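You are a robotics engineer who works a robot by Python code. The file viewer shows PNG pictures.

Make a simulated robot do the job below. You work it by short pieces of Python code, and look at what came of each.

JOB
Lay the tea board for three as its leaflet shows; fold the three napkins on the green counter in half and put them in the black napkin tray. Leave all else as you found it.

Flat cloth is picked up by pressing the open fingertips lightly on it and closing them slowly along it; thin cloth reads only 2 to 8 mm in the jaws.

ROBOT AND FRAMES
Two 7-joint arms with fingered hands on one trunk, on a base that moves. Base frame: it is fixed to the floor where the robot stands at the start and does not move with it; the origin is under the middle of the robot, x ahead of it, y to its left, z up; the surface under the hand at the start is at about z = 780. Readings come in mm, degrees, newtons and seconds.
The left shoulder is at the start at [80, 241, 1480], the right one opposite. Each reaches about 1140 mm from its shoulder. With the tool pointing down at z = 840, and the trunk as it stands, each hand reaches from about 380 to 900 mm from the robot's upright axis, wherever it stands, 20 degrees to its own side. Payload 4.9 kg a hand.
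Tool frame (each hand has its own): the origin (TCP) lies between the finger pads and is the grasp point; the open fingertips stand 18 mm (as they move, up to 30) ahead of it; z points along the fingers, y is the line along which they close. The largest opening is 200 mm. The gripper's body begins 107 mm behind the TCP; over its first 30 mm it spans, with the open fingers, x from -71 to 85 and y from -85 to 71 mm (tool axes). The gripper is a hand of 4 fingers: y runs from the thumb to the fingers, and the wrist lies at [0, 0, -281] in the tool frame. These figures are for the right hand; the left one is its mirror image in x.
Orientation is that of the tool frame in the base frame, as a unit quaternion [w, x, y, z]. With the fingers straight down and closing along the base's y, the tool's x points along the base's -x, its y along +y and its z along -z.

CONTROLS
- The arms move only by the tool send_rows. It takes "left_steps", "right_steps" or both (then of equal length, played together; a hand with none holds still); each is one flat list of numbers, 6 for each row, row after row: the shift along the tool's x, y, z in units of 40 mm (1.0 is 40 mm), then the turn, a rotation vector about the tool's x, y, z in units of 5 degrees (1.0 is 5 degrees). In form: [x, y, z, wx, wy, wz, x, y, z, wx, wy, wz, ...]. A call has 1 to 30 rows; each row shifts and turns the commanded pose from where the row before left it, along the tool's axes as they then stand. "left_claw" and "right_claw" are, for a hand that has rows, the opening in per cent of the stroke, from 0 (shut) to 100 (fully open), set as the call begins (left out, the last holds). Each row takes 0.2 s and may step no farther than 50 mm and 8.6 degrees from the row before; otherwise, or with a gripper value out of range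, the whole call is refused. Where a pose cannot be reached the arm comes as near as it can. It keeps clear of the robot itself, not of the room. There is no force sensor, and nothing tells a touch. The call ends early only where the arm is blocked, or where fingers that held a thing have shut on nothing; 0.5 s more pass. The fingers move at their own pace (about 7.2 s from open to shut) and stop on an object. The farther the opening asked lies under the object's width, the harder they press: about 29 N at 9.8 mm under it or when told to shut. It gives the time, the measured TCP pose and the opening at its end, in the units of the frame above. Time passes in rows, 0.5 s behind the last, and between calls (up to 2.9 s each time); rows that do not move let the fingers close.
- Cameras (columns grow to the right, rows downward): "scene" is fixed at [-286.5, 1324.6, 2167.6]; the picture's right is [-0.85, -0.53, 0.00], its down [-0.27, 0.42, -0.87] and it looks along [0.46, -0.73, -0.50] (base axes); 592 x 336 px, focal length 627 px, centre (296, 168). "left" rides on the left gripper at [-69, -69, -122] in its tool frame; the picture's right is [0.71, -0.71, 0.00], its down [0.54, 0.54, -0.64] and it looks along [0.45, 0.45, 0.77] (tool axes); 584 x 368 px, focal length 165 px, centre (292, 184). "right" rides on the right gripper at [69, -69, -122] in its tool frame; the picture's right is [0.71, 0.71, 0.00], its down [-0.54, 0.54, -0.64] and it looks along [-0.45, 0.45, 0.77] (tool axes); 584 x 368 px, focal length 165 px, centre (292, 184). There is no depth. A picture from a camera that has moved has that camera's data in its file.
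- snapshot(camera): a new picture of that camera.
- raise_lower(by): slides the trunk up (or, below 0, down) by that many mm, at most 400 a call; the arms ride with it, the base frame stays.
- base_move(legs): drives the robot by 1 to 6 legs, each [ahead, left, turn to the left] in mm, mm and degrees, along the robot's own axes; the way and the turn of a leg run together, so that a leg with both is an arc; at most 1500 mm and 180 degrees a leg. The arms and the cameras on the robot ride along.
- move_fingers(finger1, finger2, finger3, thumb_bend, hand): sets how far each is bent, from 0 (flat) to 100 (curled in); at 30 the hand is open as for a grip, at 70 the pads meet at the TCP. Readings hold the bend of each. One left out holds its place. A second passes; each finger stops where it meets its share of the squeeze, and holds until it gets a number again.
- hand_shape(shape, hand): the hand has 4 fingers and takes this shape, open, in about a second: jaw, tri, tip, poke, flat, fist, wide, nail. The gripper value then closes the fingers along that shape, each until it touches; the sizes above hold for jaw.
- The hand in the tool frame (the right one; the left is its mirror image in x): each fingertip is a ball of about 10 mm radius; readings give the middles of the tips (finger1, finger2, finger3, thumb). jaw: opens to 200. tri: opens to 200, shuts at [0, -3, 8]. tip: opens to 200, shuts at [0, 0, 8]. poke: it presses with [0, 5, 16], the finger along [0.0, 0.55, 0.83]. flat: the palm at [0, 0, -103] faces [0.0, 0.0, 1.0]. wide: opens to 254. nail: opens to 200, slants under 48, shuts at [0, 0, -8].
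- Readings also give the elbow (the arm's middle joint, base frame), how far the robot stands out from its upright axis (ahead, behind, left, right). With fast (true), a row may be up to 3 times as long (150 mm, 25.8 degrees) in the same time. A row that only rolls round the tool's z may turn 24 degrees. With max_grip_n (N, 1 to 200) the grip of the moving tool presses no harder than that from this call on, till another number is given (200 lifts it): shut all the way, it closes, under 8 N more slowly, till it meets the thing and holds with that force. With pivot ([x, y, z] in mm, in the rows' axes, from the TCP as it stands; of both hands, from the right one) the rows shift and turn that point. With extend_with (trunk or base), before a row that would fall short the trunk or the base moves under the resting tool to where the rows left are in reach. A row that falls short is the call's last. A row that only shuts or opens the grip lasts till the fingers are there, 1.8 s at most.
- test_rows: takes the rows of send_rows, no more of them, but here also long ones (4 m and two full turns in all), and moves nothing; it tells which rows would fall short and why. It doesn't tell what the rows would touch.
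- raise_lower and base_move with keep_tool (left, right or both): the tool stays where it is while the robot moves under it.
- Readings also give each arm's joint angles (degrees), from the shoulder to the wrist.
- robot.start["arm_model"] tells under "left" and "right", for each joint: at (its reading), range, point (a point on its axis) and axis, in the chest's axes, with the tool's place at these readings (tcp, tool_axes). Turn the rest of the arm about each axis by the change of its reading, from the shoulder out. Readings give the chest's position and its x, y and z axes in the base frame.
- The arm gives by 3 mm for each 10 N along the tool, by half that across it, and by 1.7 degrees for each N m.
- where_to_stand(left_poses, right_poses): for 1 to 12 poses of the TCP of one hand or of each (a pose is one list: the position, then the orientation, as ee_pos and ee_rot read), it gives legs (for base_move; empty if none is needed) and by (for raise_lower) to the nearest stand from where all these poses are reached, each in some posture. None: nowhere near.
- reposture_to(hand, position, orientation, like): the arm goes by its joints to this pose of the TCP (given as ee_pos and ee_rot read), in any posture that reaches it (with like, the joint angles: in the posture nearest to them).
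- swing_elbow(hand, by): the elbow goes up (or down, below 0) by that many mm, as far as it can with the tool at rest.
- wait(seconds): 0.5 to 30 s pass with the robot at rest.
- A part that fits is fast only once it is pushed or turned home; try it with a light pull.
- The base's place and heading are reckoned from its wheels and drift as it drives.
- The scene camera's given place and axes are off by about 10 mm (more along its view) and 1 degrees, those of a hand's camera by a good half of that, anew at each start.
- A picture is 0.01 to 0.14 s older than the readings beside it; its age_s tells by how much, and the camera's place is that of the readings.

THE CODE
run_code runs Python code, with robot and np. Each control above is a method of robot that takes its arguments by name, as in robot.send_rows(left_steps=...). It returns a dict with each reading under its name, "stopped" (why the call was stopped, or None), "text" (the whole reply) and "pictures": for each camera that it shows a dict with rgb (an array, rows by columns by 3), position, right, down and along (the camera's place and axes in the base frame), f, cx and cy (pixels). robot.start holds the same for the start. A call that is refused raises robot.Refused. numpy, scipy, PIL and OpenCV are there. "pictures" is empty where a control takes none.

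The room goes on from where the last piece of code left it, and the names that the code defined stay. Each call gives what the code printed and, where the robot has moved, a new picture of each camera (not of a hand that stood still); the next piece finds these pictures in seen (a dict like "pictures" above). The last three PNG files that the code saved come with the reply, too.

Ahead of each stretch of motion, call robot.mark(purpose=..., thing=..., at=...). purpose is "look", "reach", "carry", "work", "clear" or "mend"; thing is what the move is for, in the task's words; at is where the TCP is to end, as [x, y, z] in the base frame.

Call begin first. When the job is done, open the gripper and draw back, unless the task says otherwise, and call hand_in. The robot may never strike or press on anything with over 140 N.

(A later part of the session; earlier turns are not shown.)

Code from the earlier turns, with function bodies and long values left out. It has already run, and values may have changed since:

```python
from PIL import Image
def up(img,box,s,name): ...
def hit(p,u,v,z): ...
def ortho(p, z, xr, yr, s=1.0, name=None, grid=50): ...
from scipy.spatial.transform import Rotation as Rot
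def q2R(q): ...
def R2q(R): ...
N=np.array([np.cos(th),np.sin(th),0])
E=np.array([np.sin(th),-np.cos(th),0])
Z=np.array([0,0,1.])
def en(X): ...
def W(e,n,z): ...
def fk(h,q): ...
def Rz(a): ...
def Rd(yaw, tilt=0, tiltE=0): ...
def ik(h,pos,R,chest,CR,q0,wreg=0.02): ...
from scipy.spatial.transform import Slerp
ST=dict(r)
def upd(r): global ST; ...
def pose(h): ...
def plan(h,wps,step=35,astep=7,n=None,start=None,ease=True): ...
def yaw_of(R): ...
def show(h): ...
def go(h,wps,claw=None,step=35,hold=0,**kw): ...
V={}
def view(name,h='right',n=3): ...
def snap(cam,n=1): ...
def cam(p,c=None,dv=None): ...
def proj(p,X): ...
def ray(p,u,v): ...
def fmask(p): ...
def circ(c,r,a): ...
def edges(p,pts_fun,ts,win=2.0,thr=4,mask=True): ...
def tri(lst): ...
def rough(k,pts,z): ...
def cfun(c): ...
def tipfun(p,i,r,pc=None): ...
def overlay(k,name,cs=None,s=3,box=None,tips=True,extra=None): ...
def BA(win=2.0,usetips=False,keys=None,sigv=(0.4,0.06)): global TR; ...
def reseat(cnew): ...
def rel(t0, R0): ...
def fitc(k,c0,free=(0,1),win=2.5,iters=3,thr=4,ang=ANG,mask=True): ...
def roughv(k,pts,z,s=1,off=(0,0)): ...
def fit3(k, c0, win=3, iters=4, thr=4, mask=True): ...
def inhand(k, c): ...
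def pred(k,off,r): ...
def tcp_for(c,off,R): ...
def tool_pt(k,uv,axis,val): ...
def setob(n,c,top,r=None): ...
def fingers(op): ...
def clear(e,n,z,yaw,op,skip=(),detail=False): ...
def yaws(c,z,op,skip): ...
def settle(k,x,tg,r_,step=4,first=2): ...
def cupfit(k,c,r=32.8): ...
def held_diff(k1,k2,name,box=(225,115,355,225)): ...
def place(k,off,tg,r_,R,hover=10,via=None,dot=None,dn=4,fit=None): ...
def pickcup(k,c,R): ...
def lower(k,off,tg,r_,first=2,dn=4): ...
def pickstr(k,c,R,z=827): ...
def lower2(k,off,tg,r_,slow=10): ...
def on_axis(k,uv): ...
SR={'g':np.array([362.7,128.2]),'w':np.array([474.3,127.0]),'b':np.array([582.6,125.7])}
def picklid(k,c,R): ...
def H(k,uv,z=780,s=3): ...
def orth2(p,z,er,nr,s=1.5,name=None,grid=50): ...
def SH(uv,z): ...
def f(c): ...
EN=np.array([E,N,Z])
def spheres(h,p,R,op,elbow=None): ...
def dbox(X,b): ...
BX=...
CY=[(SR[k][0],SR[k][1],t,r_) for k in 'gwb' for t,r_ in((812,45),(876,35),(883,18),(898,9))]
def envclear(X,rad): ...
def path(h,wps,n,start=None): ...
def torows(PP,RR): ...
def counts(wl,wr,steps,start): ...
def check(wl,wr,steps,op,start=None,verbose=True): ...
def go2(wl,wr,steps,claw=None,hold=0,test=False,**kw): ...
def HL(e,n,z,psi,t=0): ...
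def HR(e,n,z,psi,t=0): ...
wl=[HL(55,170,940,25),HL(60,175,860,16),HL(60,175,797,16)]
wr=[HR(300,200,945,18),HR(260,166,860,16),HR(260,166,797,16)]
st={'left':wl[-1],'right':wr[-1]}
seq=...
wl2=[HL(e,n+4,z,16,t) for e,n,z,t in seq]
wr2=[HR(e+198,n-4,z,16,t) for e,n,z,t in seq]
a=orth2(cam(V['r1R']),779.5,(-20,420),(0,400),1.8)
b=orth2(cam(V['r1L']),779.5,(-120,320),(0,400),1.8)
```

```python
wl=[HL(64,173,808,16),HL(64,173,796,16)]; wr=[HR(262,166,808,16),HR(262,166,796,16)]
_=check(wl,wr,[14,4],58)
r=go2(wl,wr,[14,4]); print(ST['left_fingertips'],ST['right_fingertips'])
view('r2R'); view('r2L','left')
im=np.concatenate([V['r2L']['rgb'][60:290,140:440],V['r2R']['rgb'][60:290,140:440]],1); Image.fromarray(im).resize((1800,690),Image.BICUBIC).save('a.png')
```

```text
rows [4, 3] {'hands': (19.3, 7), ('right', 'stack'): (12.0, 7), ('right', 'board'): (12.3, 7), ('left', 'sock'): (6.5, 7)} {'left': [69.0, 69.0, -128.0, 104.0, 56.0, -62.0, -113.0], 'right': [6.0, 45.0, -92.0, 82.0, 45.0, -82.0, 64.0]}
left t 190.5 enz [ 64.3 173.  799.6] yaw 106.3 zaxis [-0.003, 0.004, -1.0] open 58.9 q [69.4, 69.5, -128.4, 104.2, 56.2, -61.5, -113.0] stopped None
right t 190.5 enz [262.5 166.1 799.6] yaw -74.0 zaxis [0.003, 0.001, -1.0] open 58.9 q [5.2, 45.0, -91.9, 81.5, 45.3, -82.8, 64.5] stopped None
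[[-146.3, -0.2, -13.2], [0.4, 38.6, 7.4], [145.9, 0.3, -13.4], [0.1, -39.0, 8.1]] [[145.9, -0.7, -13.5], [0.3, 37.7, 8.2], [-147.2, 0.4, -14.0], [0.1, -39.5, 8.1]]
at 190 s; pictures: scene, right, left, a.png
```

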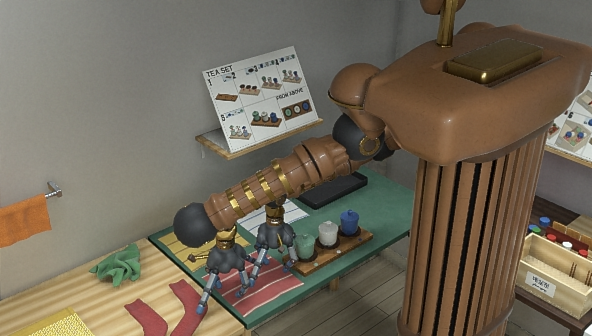

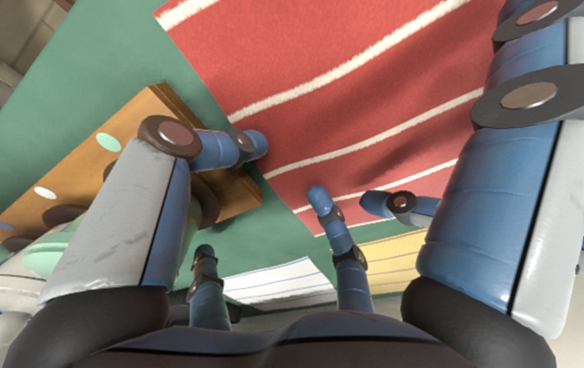

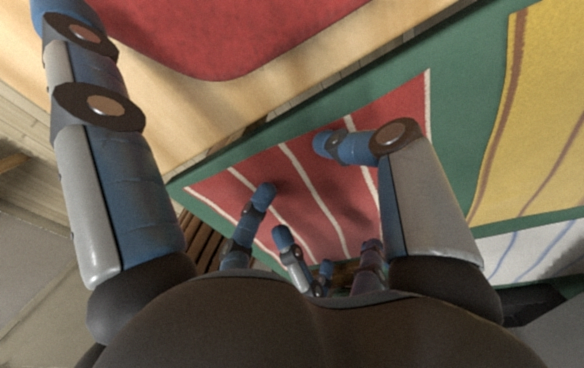

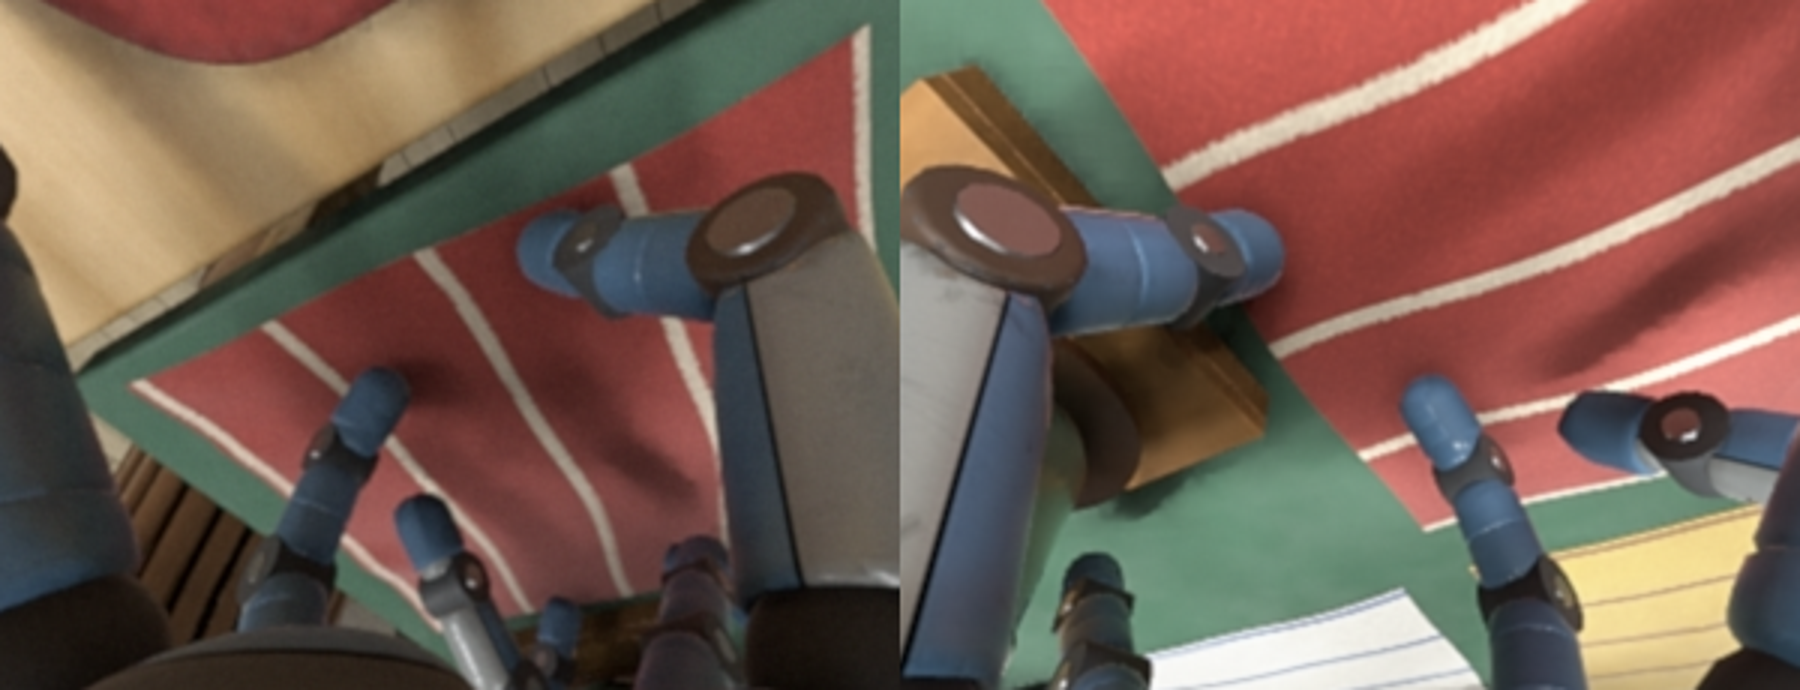

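```python
def rel2(dl,dr=None):
    dr=dl if dr is None else dr
    pl,Rl=pose('left'); pr,Rr=pose('right')
    return (pl+np.array(dl)@EN,None),(pr+np.array(dr)@EN,None)
def both(k,name='a.png',box=(120,40,464,300),s=2.6):
    view(k+'R'); view(k+'L','left'); x0,y0,x1,y1=box
    im=np.concatenate([V[k+'L']['rgb'][y0:y1,x0:x1],V[k+'R']['rgb'][y0:y1,x0:x1]],1); Image.fromarray(im).resize((int(im.shape[1]*s),int(im.shape[0]*s)),Image.BICUBIC).save(name)
def scn(name='b.png',box=(170,130,400,330),s=5):
    p=snap('scene',3); p['h']='scene'; up(p['rgb'],box,s,name); return p
robot.mark(purpose='work',thing='red napkin: pinch its middle line',at=ST['right_ee_pos'])
a,b=rel2([0,0,1.2])
r=go2([a],[b],[4],claw=0,hold=11); print(ST['left_fingertips'],ST['right_fingertips'])
both('r3'); p=scn()
```

```text
t: 191.6
left_ee_pos: [756.5, 73.2, 796.9]
left_ee_rot: [0.0, -0.705, 0.709, 0.001]
left_opening: 30.8
left_shape: tip
left_bend: [11.0, 75.0, 11.0, 65.0]
left_fingertips: [[-138.3, 0.6, -5.9], [0.1, 7.0, -5.6], [137.3, 0.4, -6.0], [0.3, -12.9, -1.6]]
left_joint angles: [69.4, 69.4, -128.5, 104.2, 56.3, -61.5, -113.0]
left_elbow: [584.0, 382.0, 1298.0]
right_ee_pos: [694.0, -114.3, 797.1]
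right_ee_rot: [0.0, 0.712, 0.702, -0.001]
right_opening: 27.7
right_shape: tip
right_bend: [0.0, 69.0, 0.0, 64.0]
right_fingertips: [[142.6, 0.0, -10.1], [0.4, 18.6, 5.4], [-143.3, -0.1, -10.3], [0.3, -23.0, 5.8]]
right_joint angles: [5.4, 44.9, -92.0, 81.6, 45.1, -82.7, 64.6]
right_elbow: [484.0, -466.0, 1162.0]
left joints allow a turn about the tool's z of: [70.0, -340.0]
right joints allow a turn about the tool's z of: [130.0, -250.0]
trunk travel left (down, up): [-497.0, 343.0]
robot x, y, heading: [170.1, -133.6, -16.2]
stands out: [580.0, 300.0, 700.0, 320.0]
chest position: [174.0, -132.8, 1479.5]
chest axes: [[0.9597, -0.2811, -0.0038], [0.2811, 0.9597, -0.0022], [0.0043, 0.0011, 1.0]]
stopped in row 5 (right hand): the held thing left the tool; the commanded pose is now the measured one
left t 191.6 enz [ 64.3 172.  796.9] yaw 106.3 zaxis [-0.001, -0.002, -1.0] open 30.8 q [69.4, 69.4, -128.5, 104.2, 56.3, -61.5, -113.0] stopped stopped in row 5 (right hand): the held thing left the tool; the commanded pose is now the measured one
right t 191.6 enz [261.9 165.7 797.1] yaw -74.2 zaxis [0.002, -0.001, -1.0] open 27.7 q [5.4, 44.9, -92.0, 81.6, 45.1, -82.7, 64.6] stopped stopped in row 5 (right hand): the held thing left the tool; the commanded pose is now the measured one
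[[-138.3, 0.6, -5.9], [0.1, 7.0, -5.6], [137.3, 0.4, -6.0], [0.3, -12.9, -1.6]] [[142.6, 0.0, -10.1], [0.4, 18.6, 5.4], [-143.3, -0.1, -10.3], [0.3, -23.0, 5.8]]
at 192 s; pictures: scene, right, left, a.png, b.png
```

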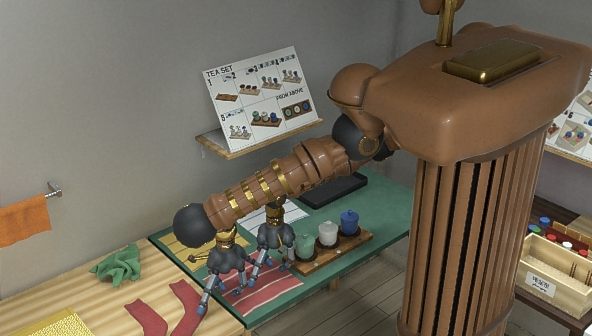

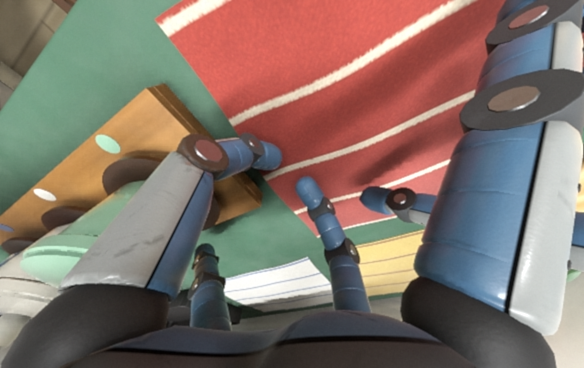

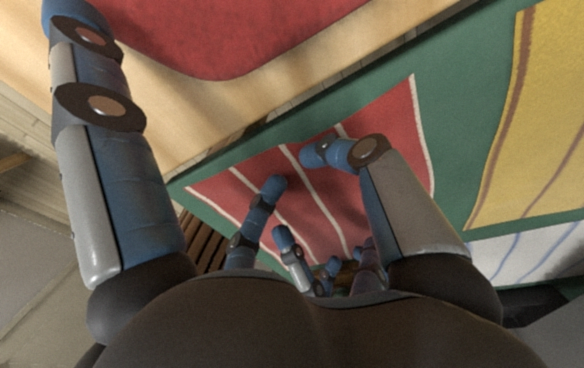

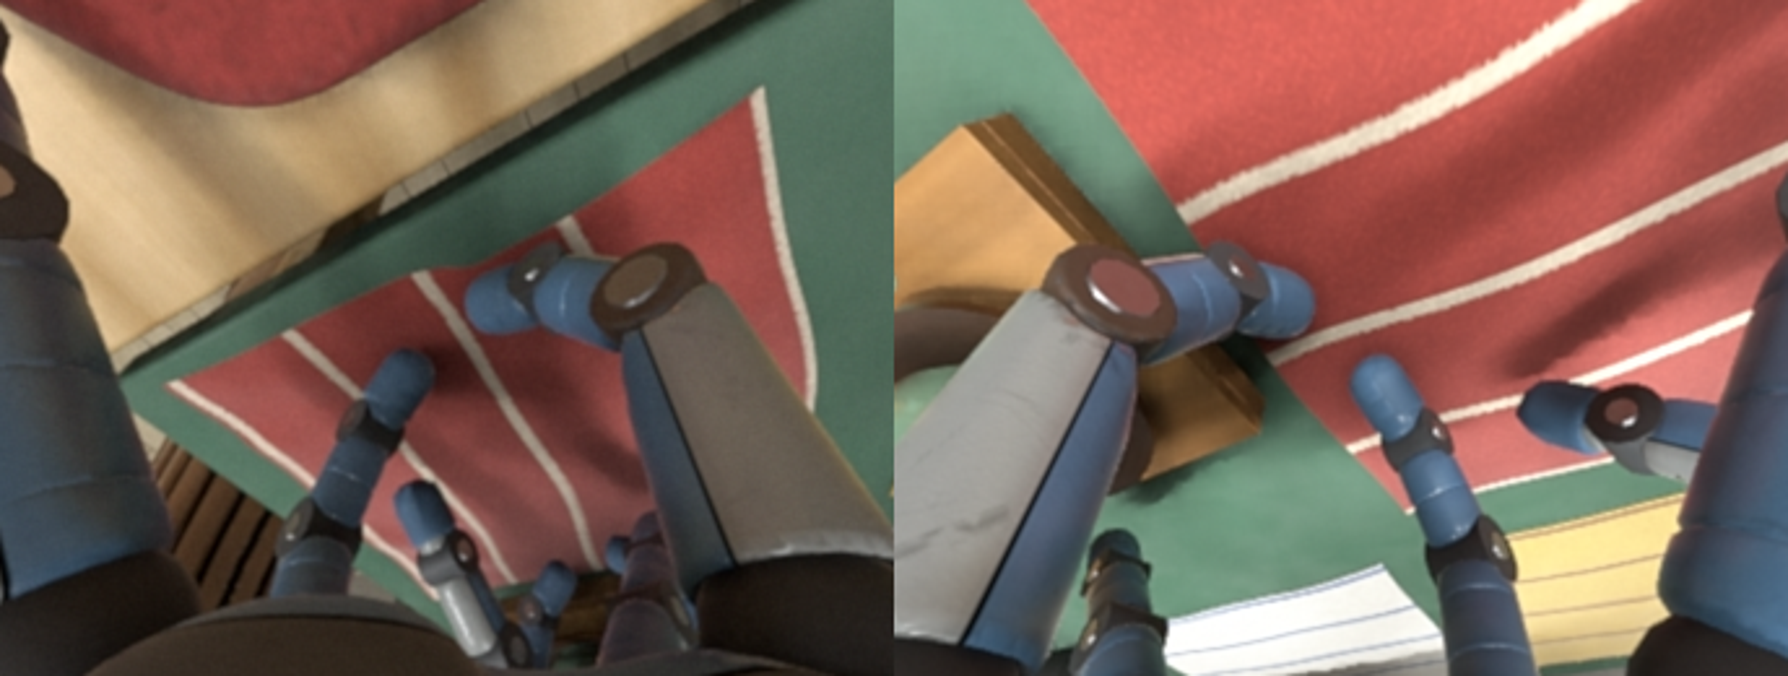

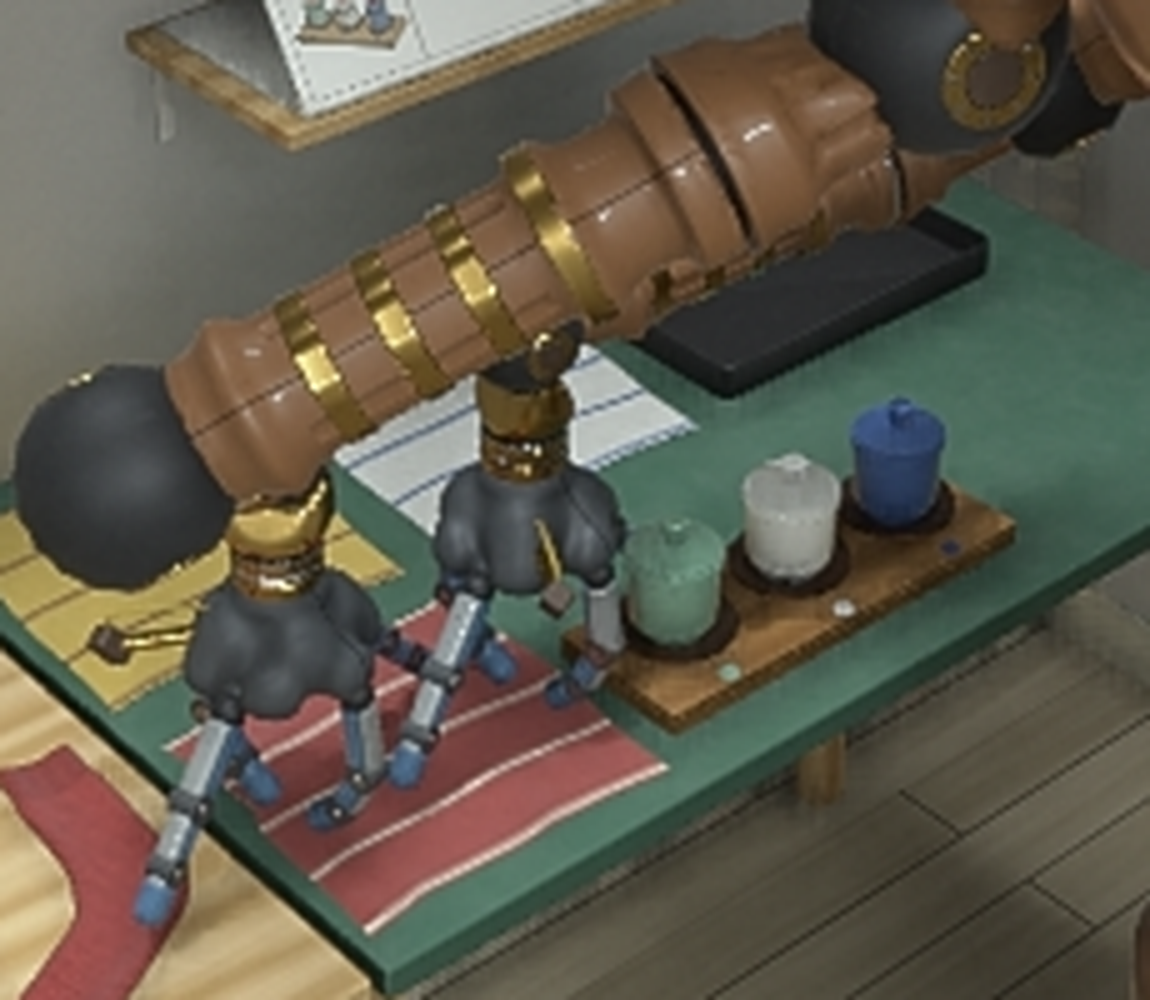

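```python
overlay('r3L','a.png',cs=[],s=6,box=(200,100,400,260)); overlay('r3R','b.png',cs=[],s=6,box=(200,100,400,260))
a=orth2(cam(V['r3R']),780,(-20,420),(0,400),1.8); b=orth2(cam(V['r3L']),780,(-120,320),(0,400),1.8)
Image.fromarray(np.concatenate([b,a],1)).save('c.png')
print(ST['t'],ST['left_fingertips'],ST['right_fingertips'],ST['left_opening'],ST['right_opening'])
```

```text
191.6 [[-138.3, 0.6, -5.9], [0.1, 7.0, -5.6], [137.3, 0.4, -6.0], [0.3, -12.9, -1.6]] [[142.6, 0.0, -10.1], [0.4, 18.6, 5.4], [-143.3, -0.1, -10.3], [0.3, -23.0, 5.8]] 30.8 27.7
at 192 s; pictures: a.png, b.png, c.png
```

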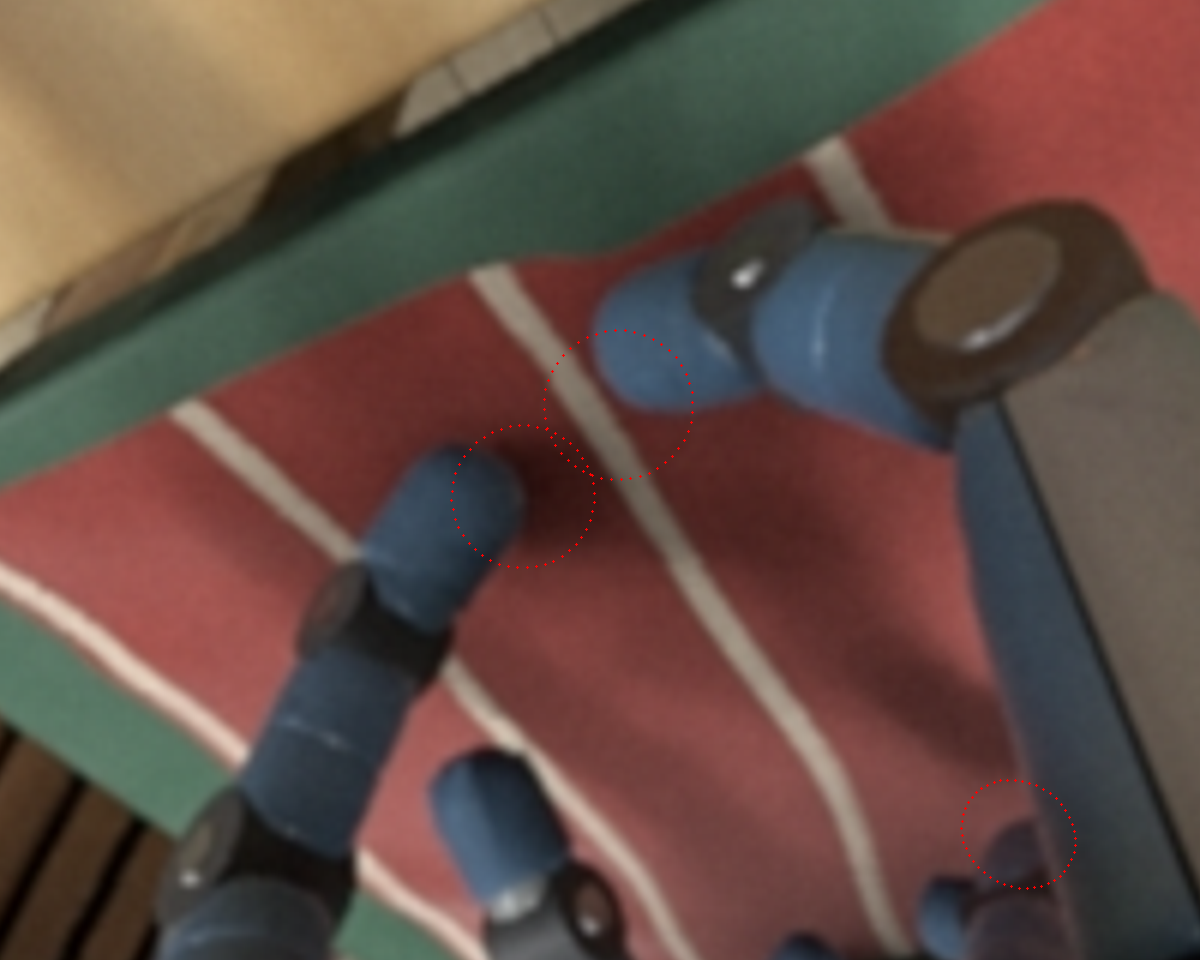

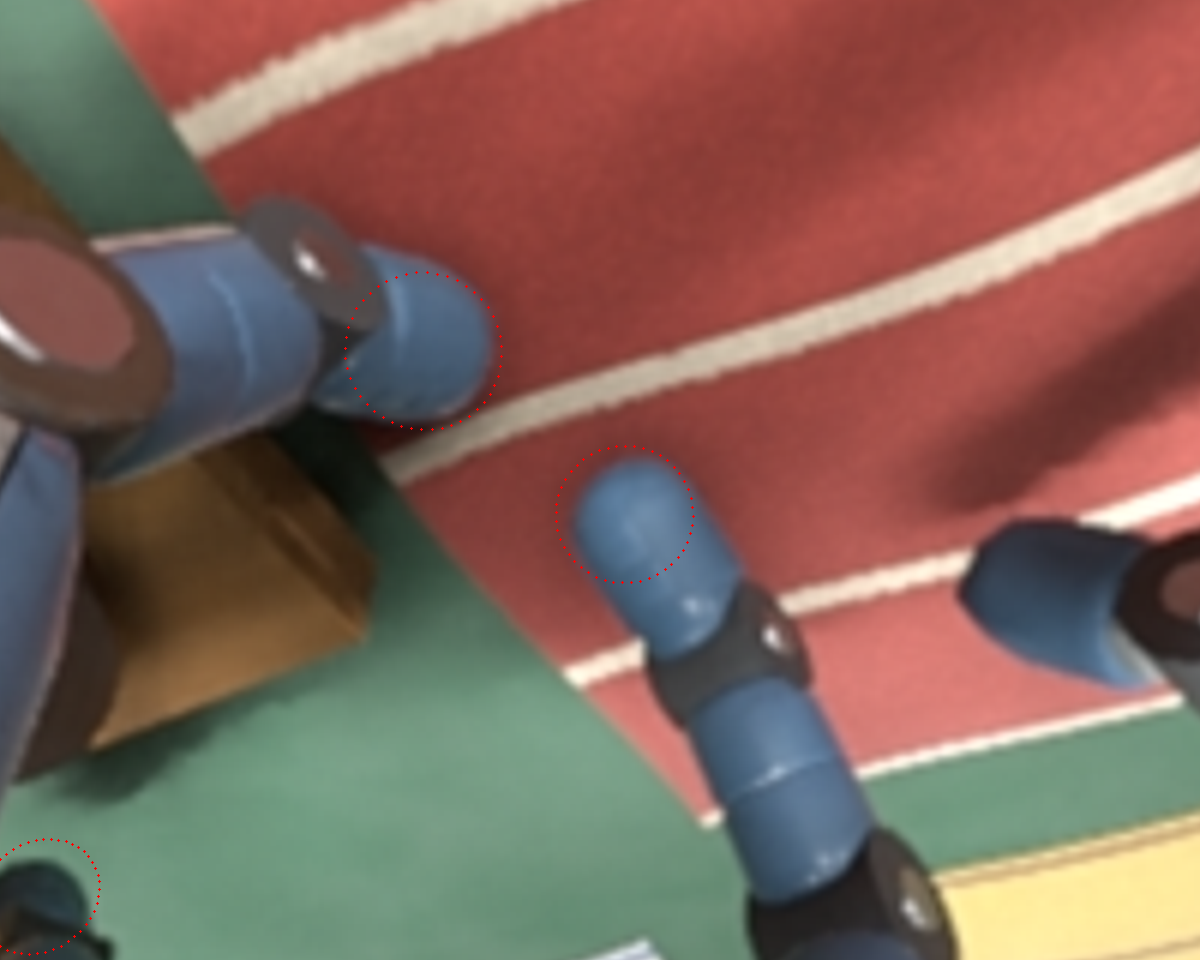

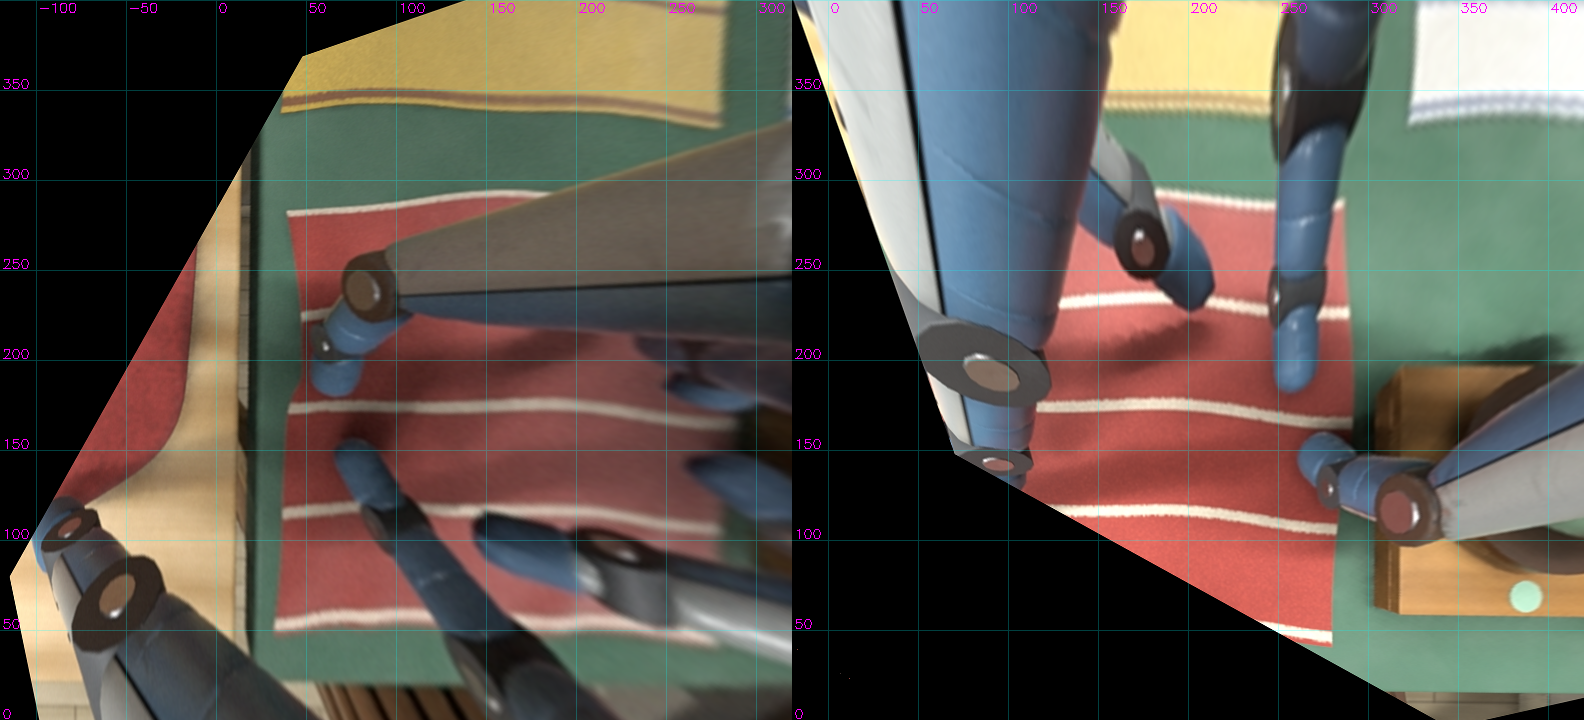

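```python
a,b=rel2([0,0,-1.5])
r=go2([a],[b],[4],claw=0,hold=4,max_grip_n=7); print(ST['left_fingertips'],ST['right_fingertips'],ST['left_bend'],ST['right_bend'])
both('r4',box=(190,90,400,260),s=4.2); p=scn(box=(190,230,320,330),s=8)
```

```text
left t 193.3 enz [ 63.7 174.2 798.7] yaw 106.3 zaxis [-0.003, 0.004, -1.0] open 4.7 q [69.4, 69.5, -128.4, 104.2, 56.0, -61.4, -112.9] stopped None
right t 193.3 enz [262.  166.4 798.5] yaw -74.2 zaxis [0.002, -0.001, -1.0] open 0.8 q [5.2, 44.9, -91.8, 81.5, 45.3, -82.7, 64.5] stopped None
[[-131.7, 0.1, -2.3], [-0.1, 8.2, 5.3], [132.2, -0.2, -1.5], [-0.1, -9.4, 6.7]] [[131.3, 0.7, -1.4], [0.0, 10.8, 6.3], [-130.4, 0.0, -0.5], [0.2, -3.6, 6.1]] [14.0, 71.0, 14.0, 70.0] [15.0, 71.0, 16.0, 70.0]
at 193 s; pictures: scene, right, left, a.png, b.png
```

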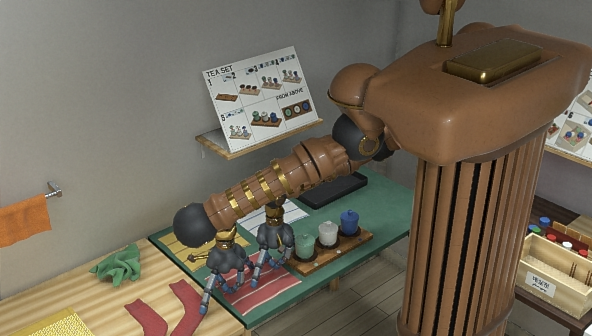

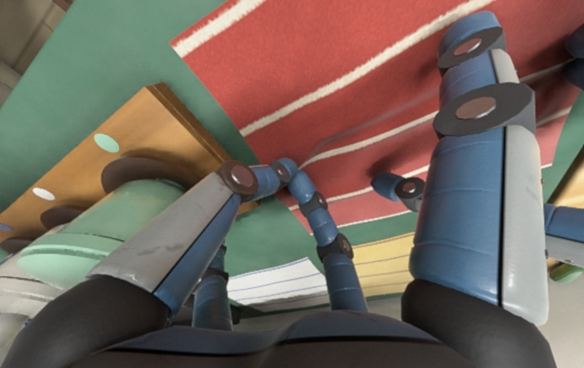

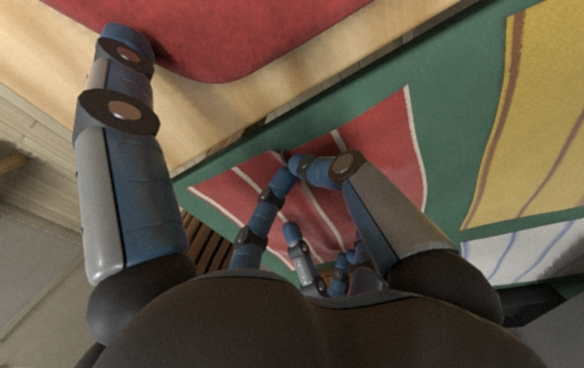

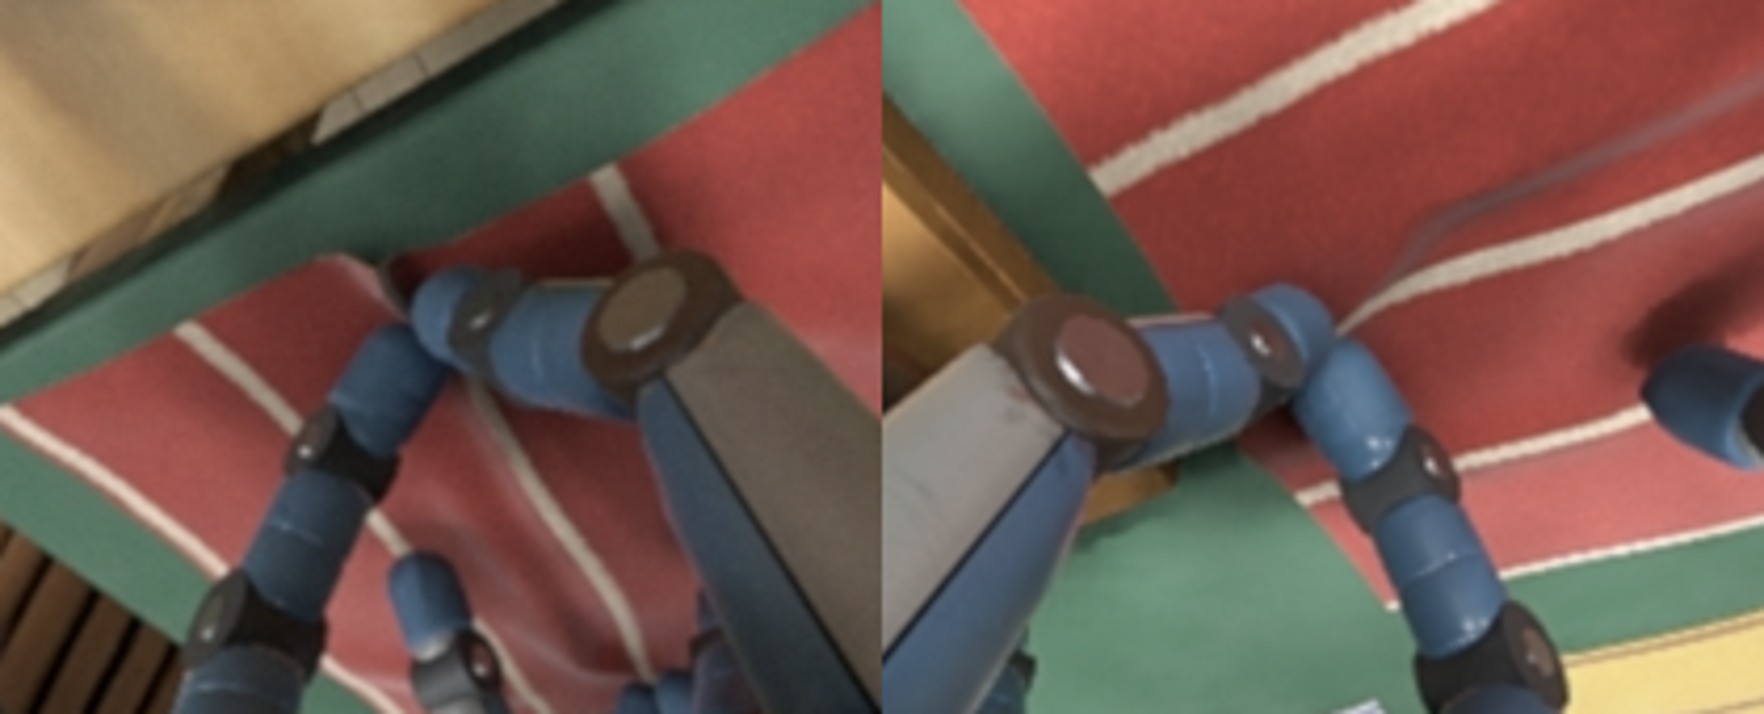

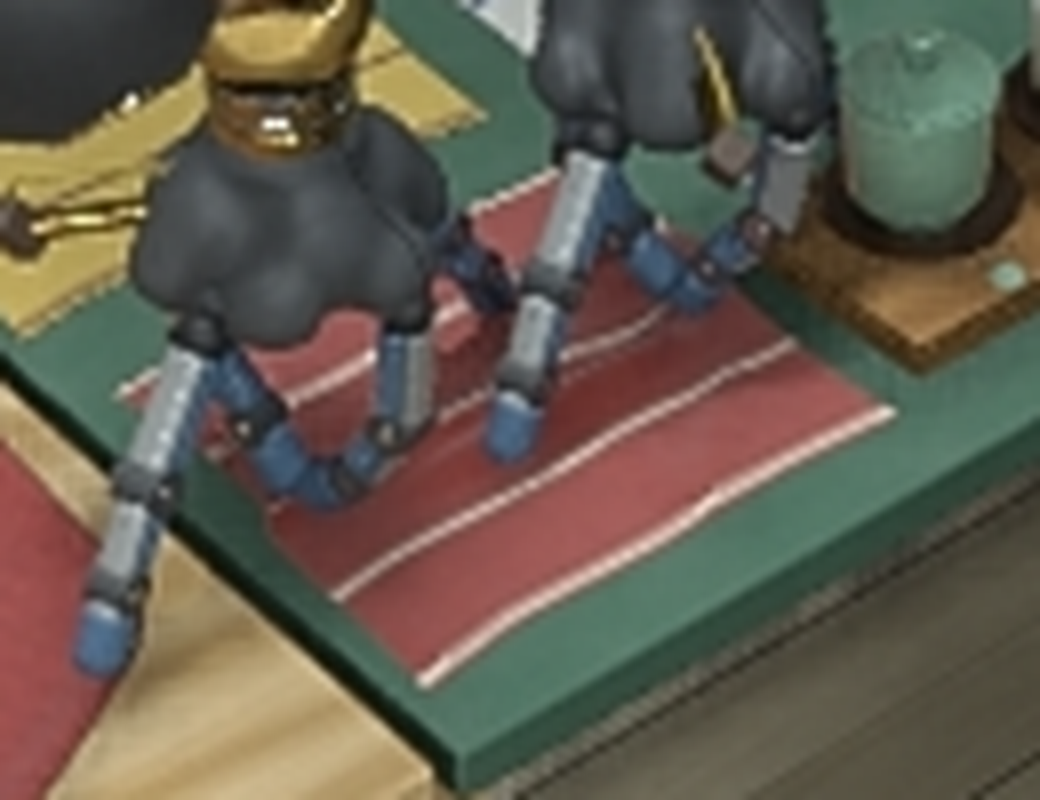

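```python
robot.mark(purpose='work',thing='red napkin: lift it by its middle line so that it folds',at=W(258,170,835).tolist())
a,b=rel2([1,0,12],[-1,0,12]); a2,b2=rel2([2,0,38],[-2,0,38])
r=go2([a,a2],[b,b2],[4,9],max_grip_n=18); print(ST['left_fingertips'],ST['right_fingertips'],ST['left_bend'],ST['right_bend'])
both('r5'); p=scn(box=(190,210,320,330),s=8)
```

```text
t: 195.0
left_ee_pos: [756.0, 72.1, 822.5]
left_ee_rot: [0.0, -0.705, 0.709, 0.001]
left_opening: 0.0
left_shape: tip
left_bend: [0.0, 70.0, 0.0, 70.0]
left_fingertips: [[-140.7, -0.3, -8.7], [-0.7, 9.1, 8.2], [141.2, -0.5, -9.5], [-0.5, -6.6, 9.0]]
left_joint angles: [69.9, 71.3, -127.3, 107.3, 57.4, -63.1, -112.2]
left_elbow: [585.0, 389.0, 1313.0]
right_ee_pos: [694.9, -113.0, 823.1]
right_ee_rot: [0.0, 0.713, 0.702, -0.001]
right_opening: 3.9
right_shape: tip
right_bend: [30.0, 71.0, 31.0, 70.0]
right_fingertips: [[109.3, -0.1, 9.2], [-0.8, 10.2, 5.1], [-108.0, 0.0, 9.7], [0.0, -5.3, 6.9]]
right_joint angles: [5.9, 45.6, -90.9, 84.6, 45.6, -85.6, 65.4]
right_elbow: [488.0, -471.0, 1167.0]
left joints allow a turn about the tool's z of: [70.0, -340.0]
right joints allow a turn about the tool's z of: [130.0, -250.0]
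trunk travel left (down, up): [-498.0, 342.0]
robot x, y, heading: [170.0, -133.6, -16.2]
stands out: [580.0, 300.0, 700.0, 320.0]
chest position: [173.8, -132.9, 1479.6]
chest axes: [[0.9597, -0.2812, -0.0037], [0.2811, 0.9597, -0.0021], [0.0042, 0.001, 1.0]]
stopped in row 6 (left hand): the held thing left the tool; the commanded pose is now the measured one
left t 195.0 enz [ 65.5 171.9 822.5] yaw 106.3 zaxis [-0.001, -0.002, -1.0] open 0.0 q [69.9, 71.3, -127.3, 107.3, 57.4, -63.1, -112.2] stopped stopped in row 6 (left hand): the held thing left the tool; the commanded pose is now the measured one
right t 195.0 enz [260.4 166.2 823.1] yaw -74.3 zaxis [0.002, -0.001, -1.0] open 3.9 q [5.9, 45.6, -90.9, 84.6, 45.6, -85.6, 65.4] stopped stopped in row 6 (left hand): the held thing left the tool; the commanded pose is now the measured one
[[-140.7, -0.3, -8.7], [-0.7, 9.1, 8.2], [141.2, -0.5, -9.5], [-0.5, -6.6, 9.0]] [[109.3, -0.1, 9.2], [-0.8, 10.2, 5.1], [-108.0, 0.0, 9.7], [0.0, -5.3, 6.9]] [0.0, 70.0, 0.0, 70.0] [30.0, 71.0, 31.0, 70.0]
at 195 s; pictures: scene, right, left, a.png, b.png
```

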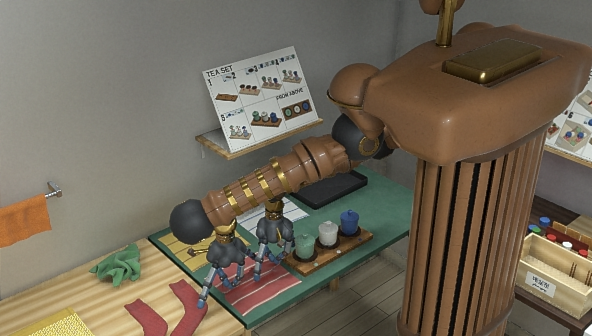

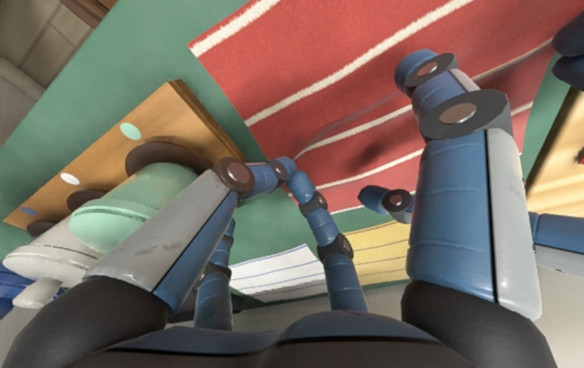

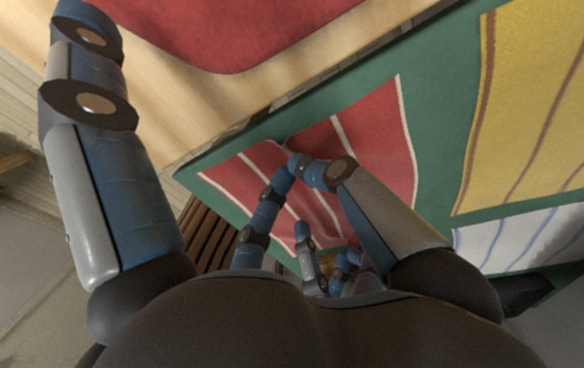

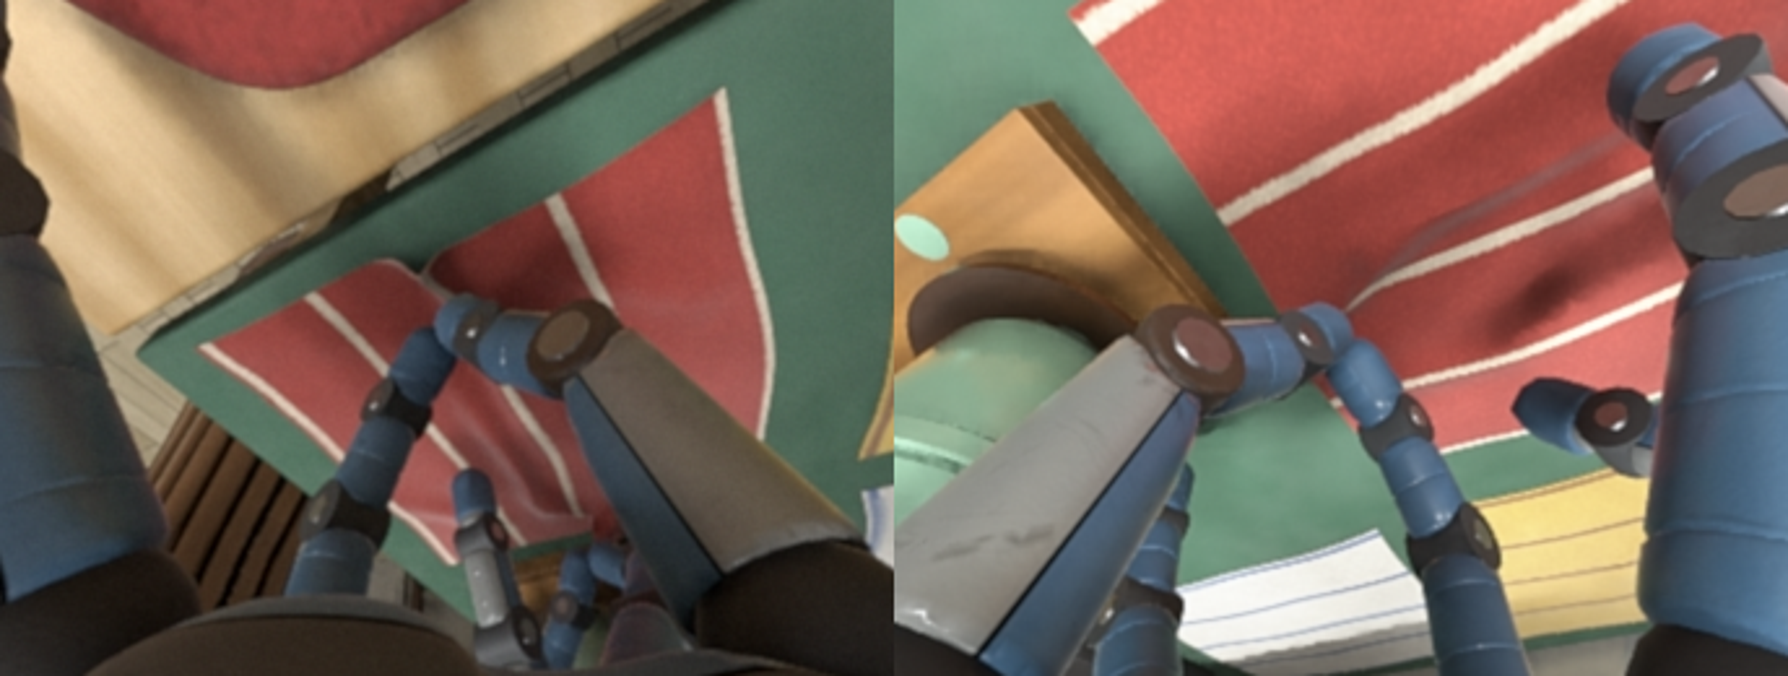

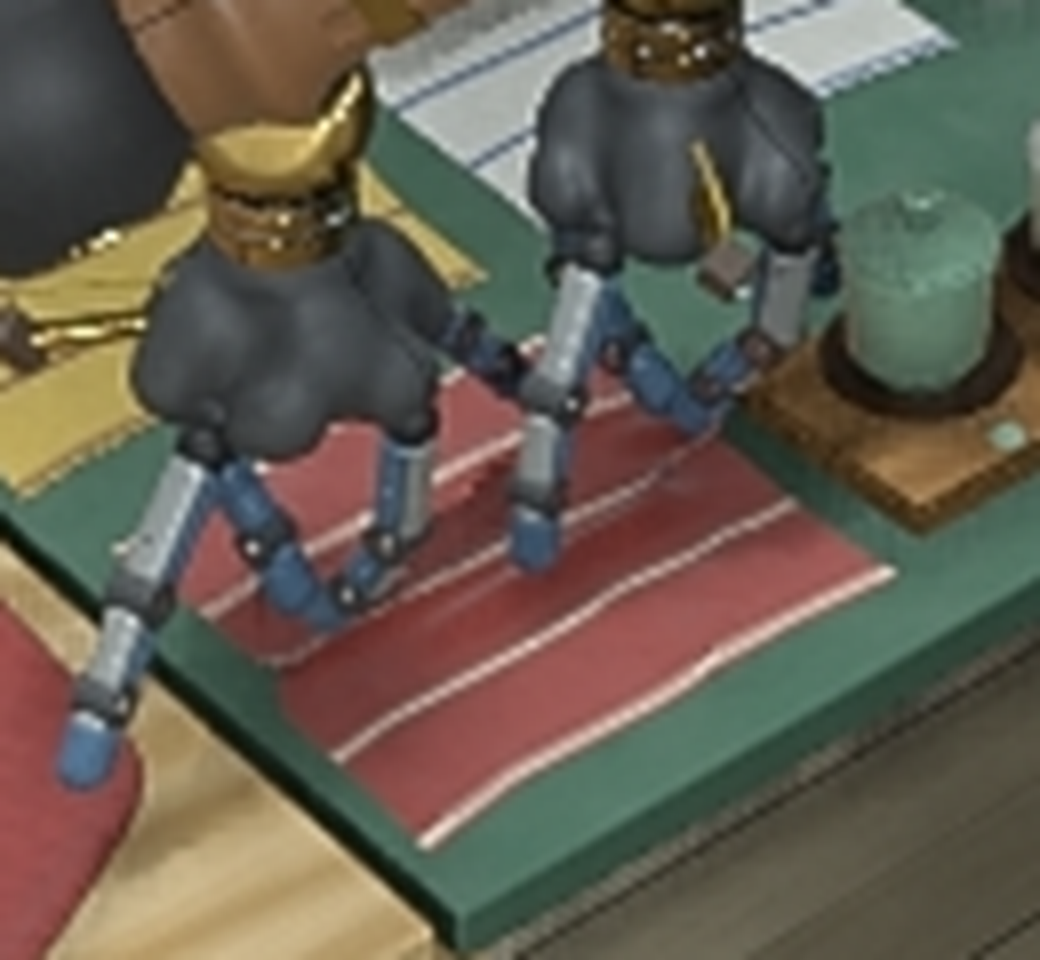

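```python
a=orth2(cam(V['r5R']),780,(-20,420),(0,400),1.8); b=orth2(cam(V['r5L']),780,(-120,320),(0,400),1.8)
Image.fromarray(np.concatenate([b,a],1)).save('a.png')
overlay('r5R','b.png',cs=[],s=8,box=(220,100,380,240))
orth2(cam(p),780,(-120,400),(0,400),2.2,'c.png')
```

```text
at 195 s; pictures: a.png, b.png, c.png
```

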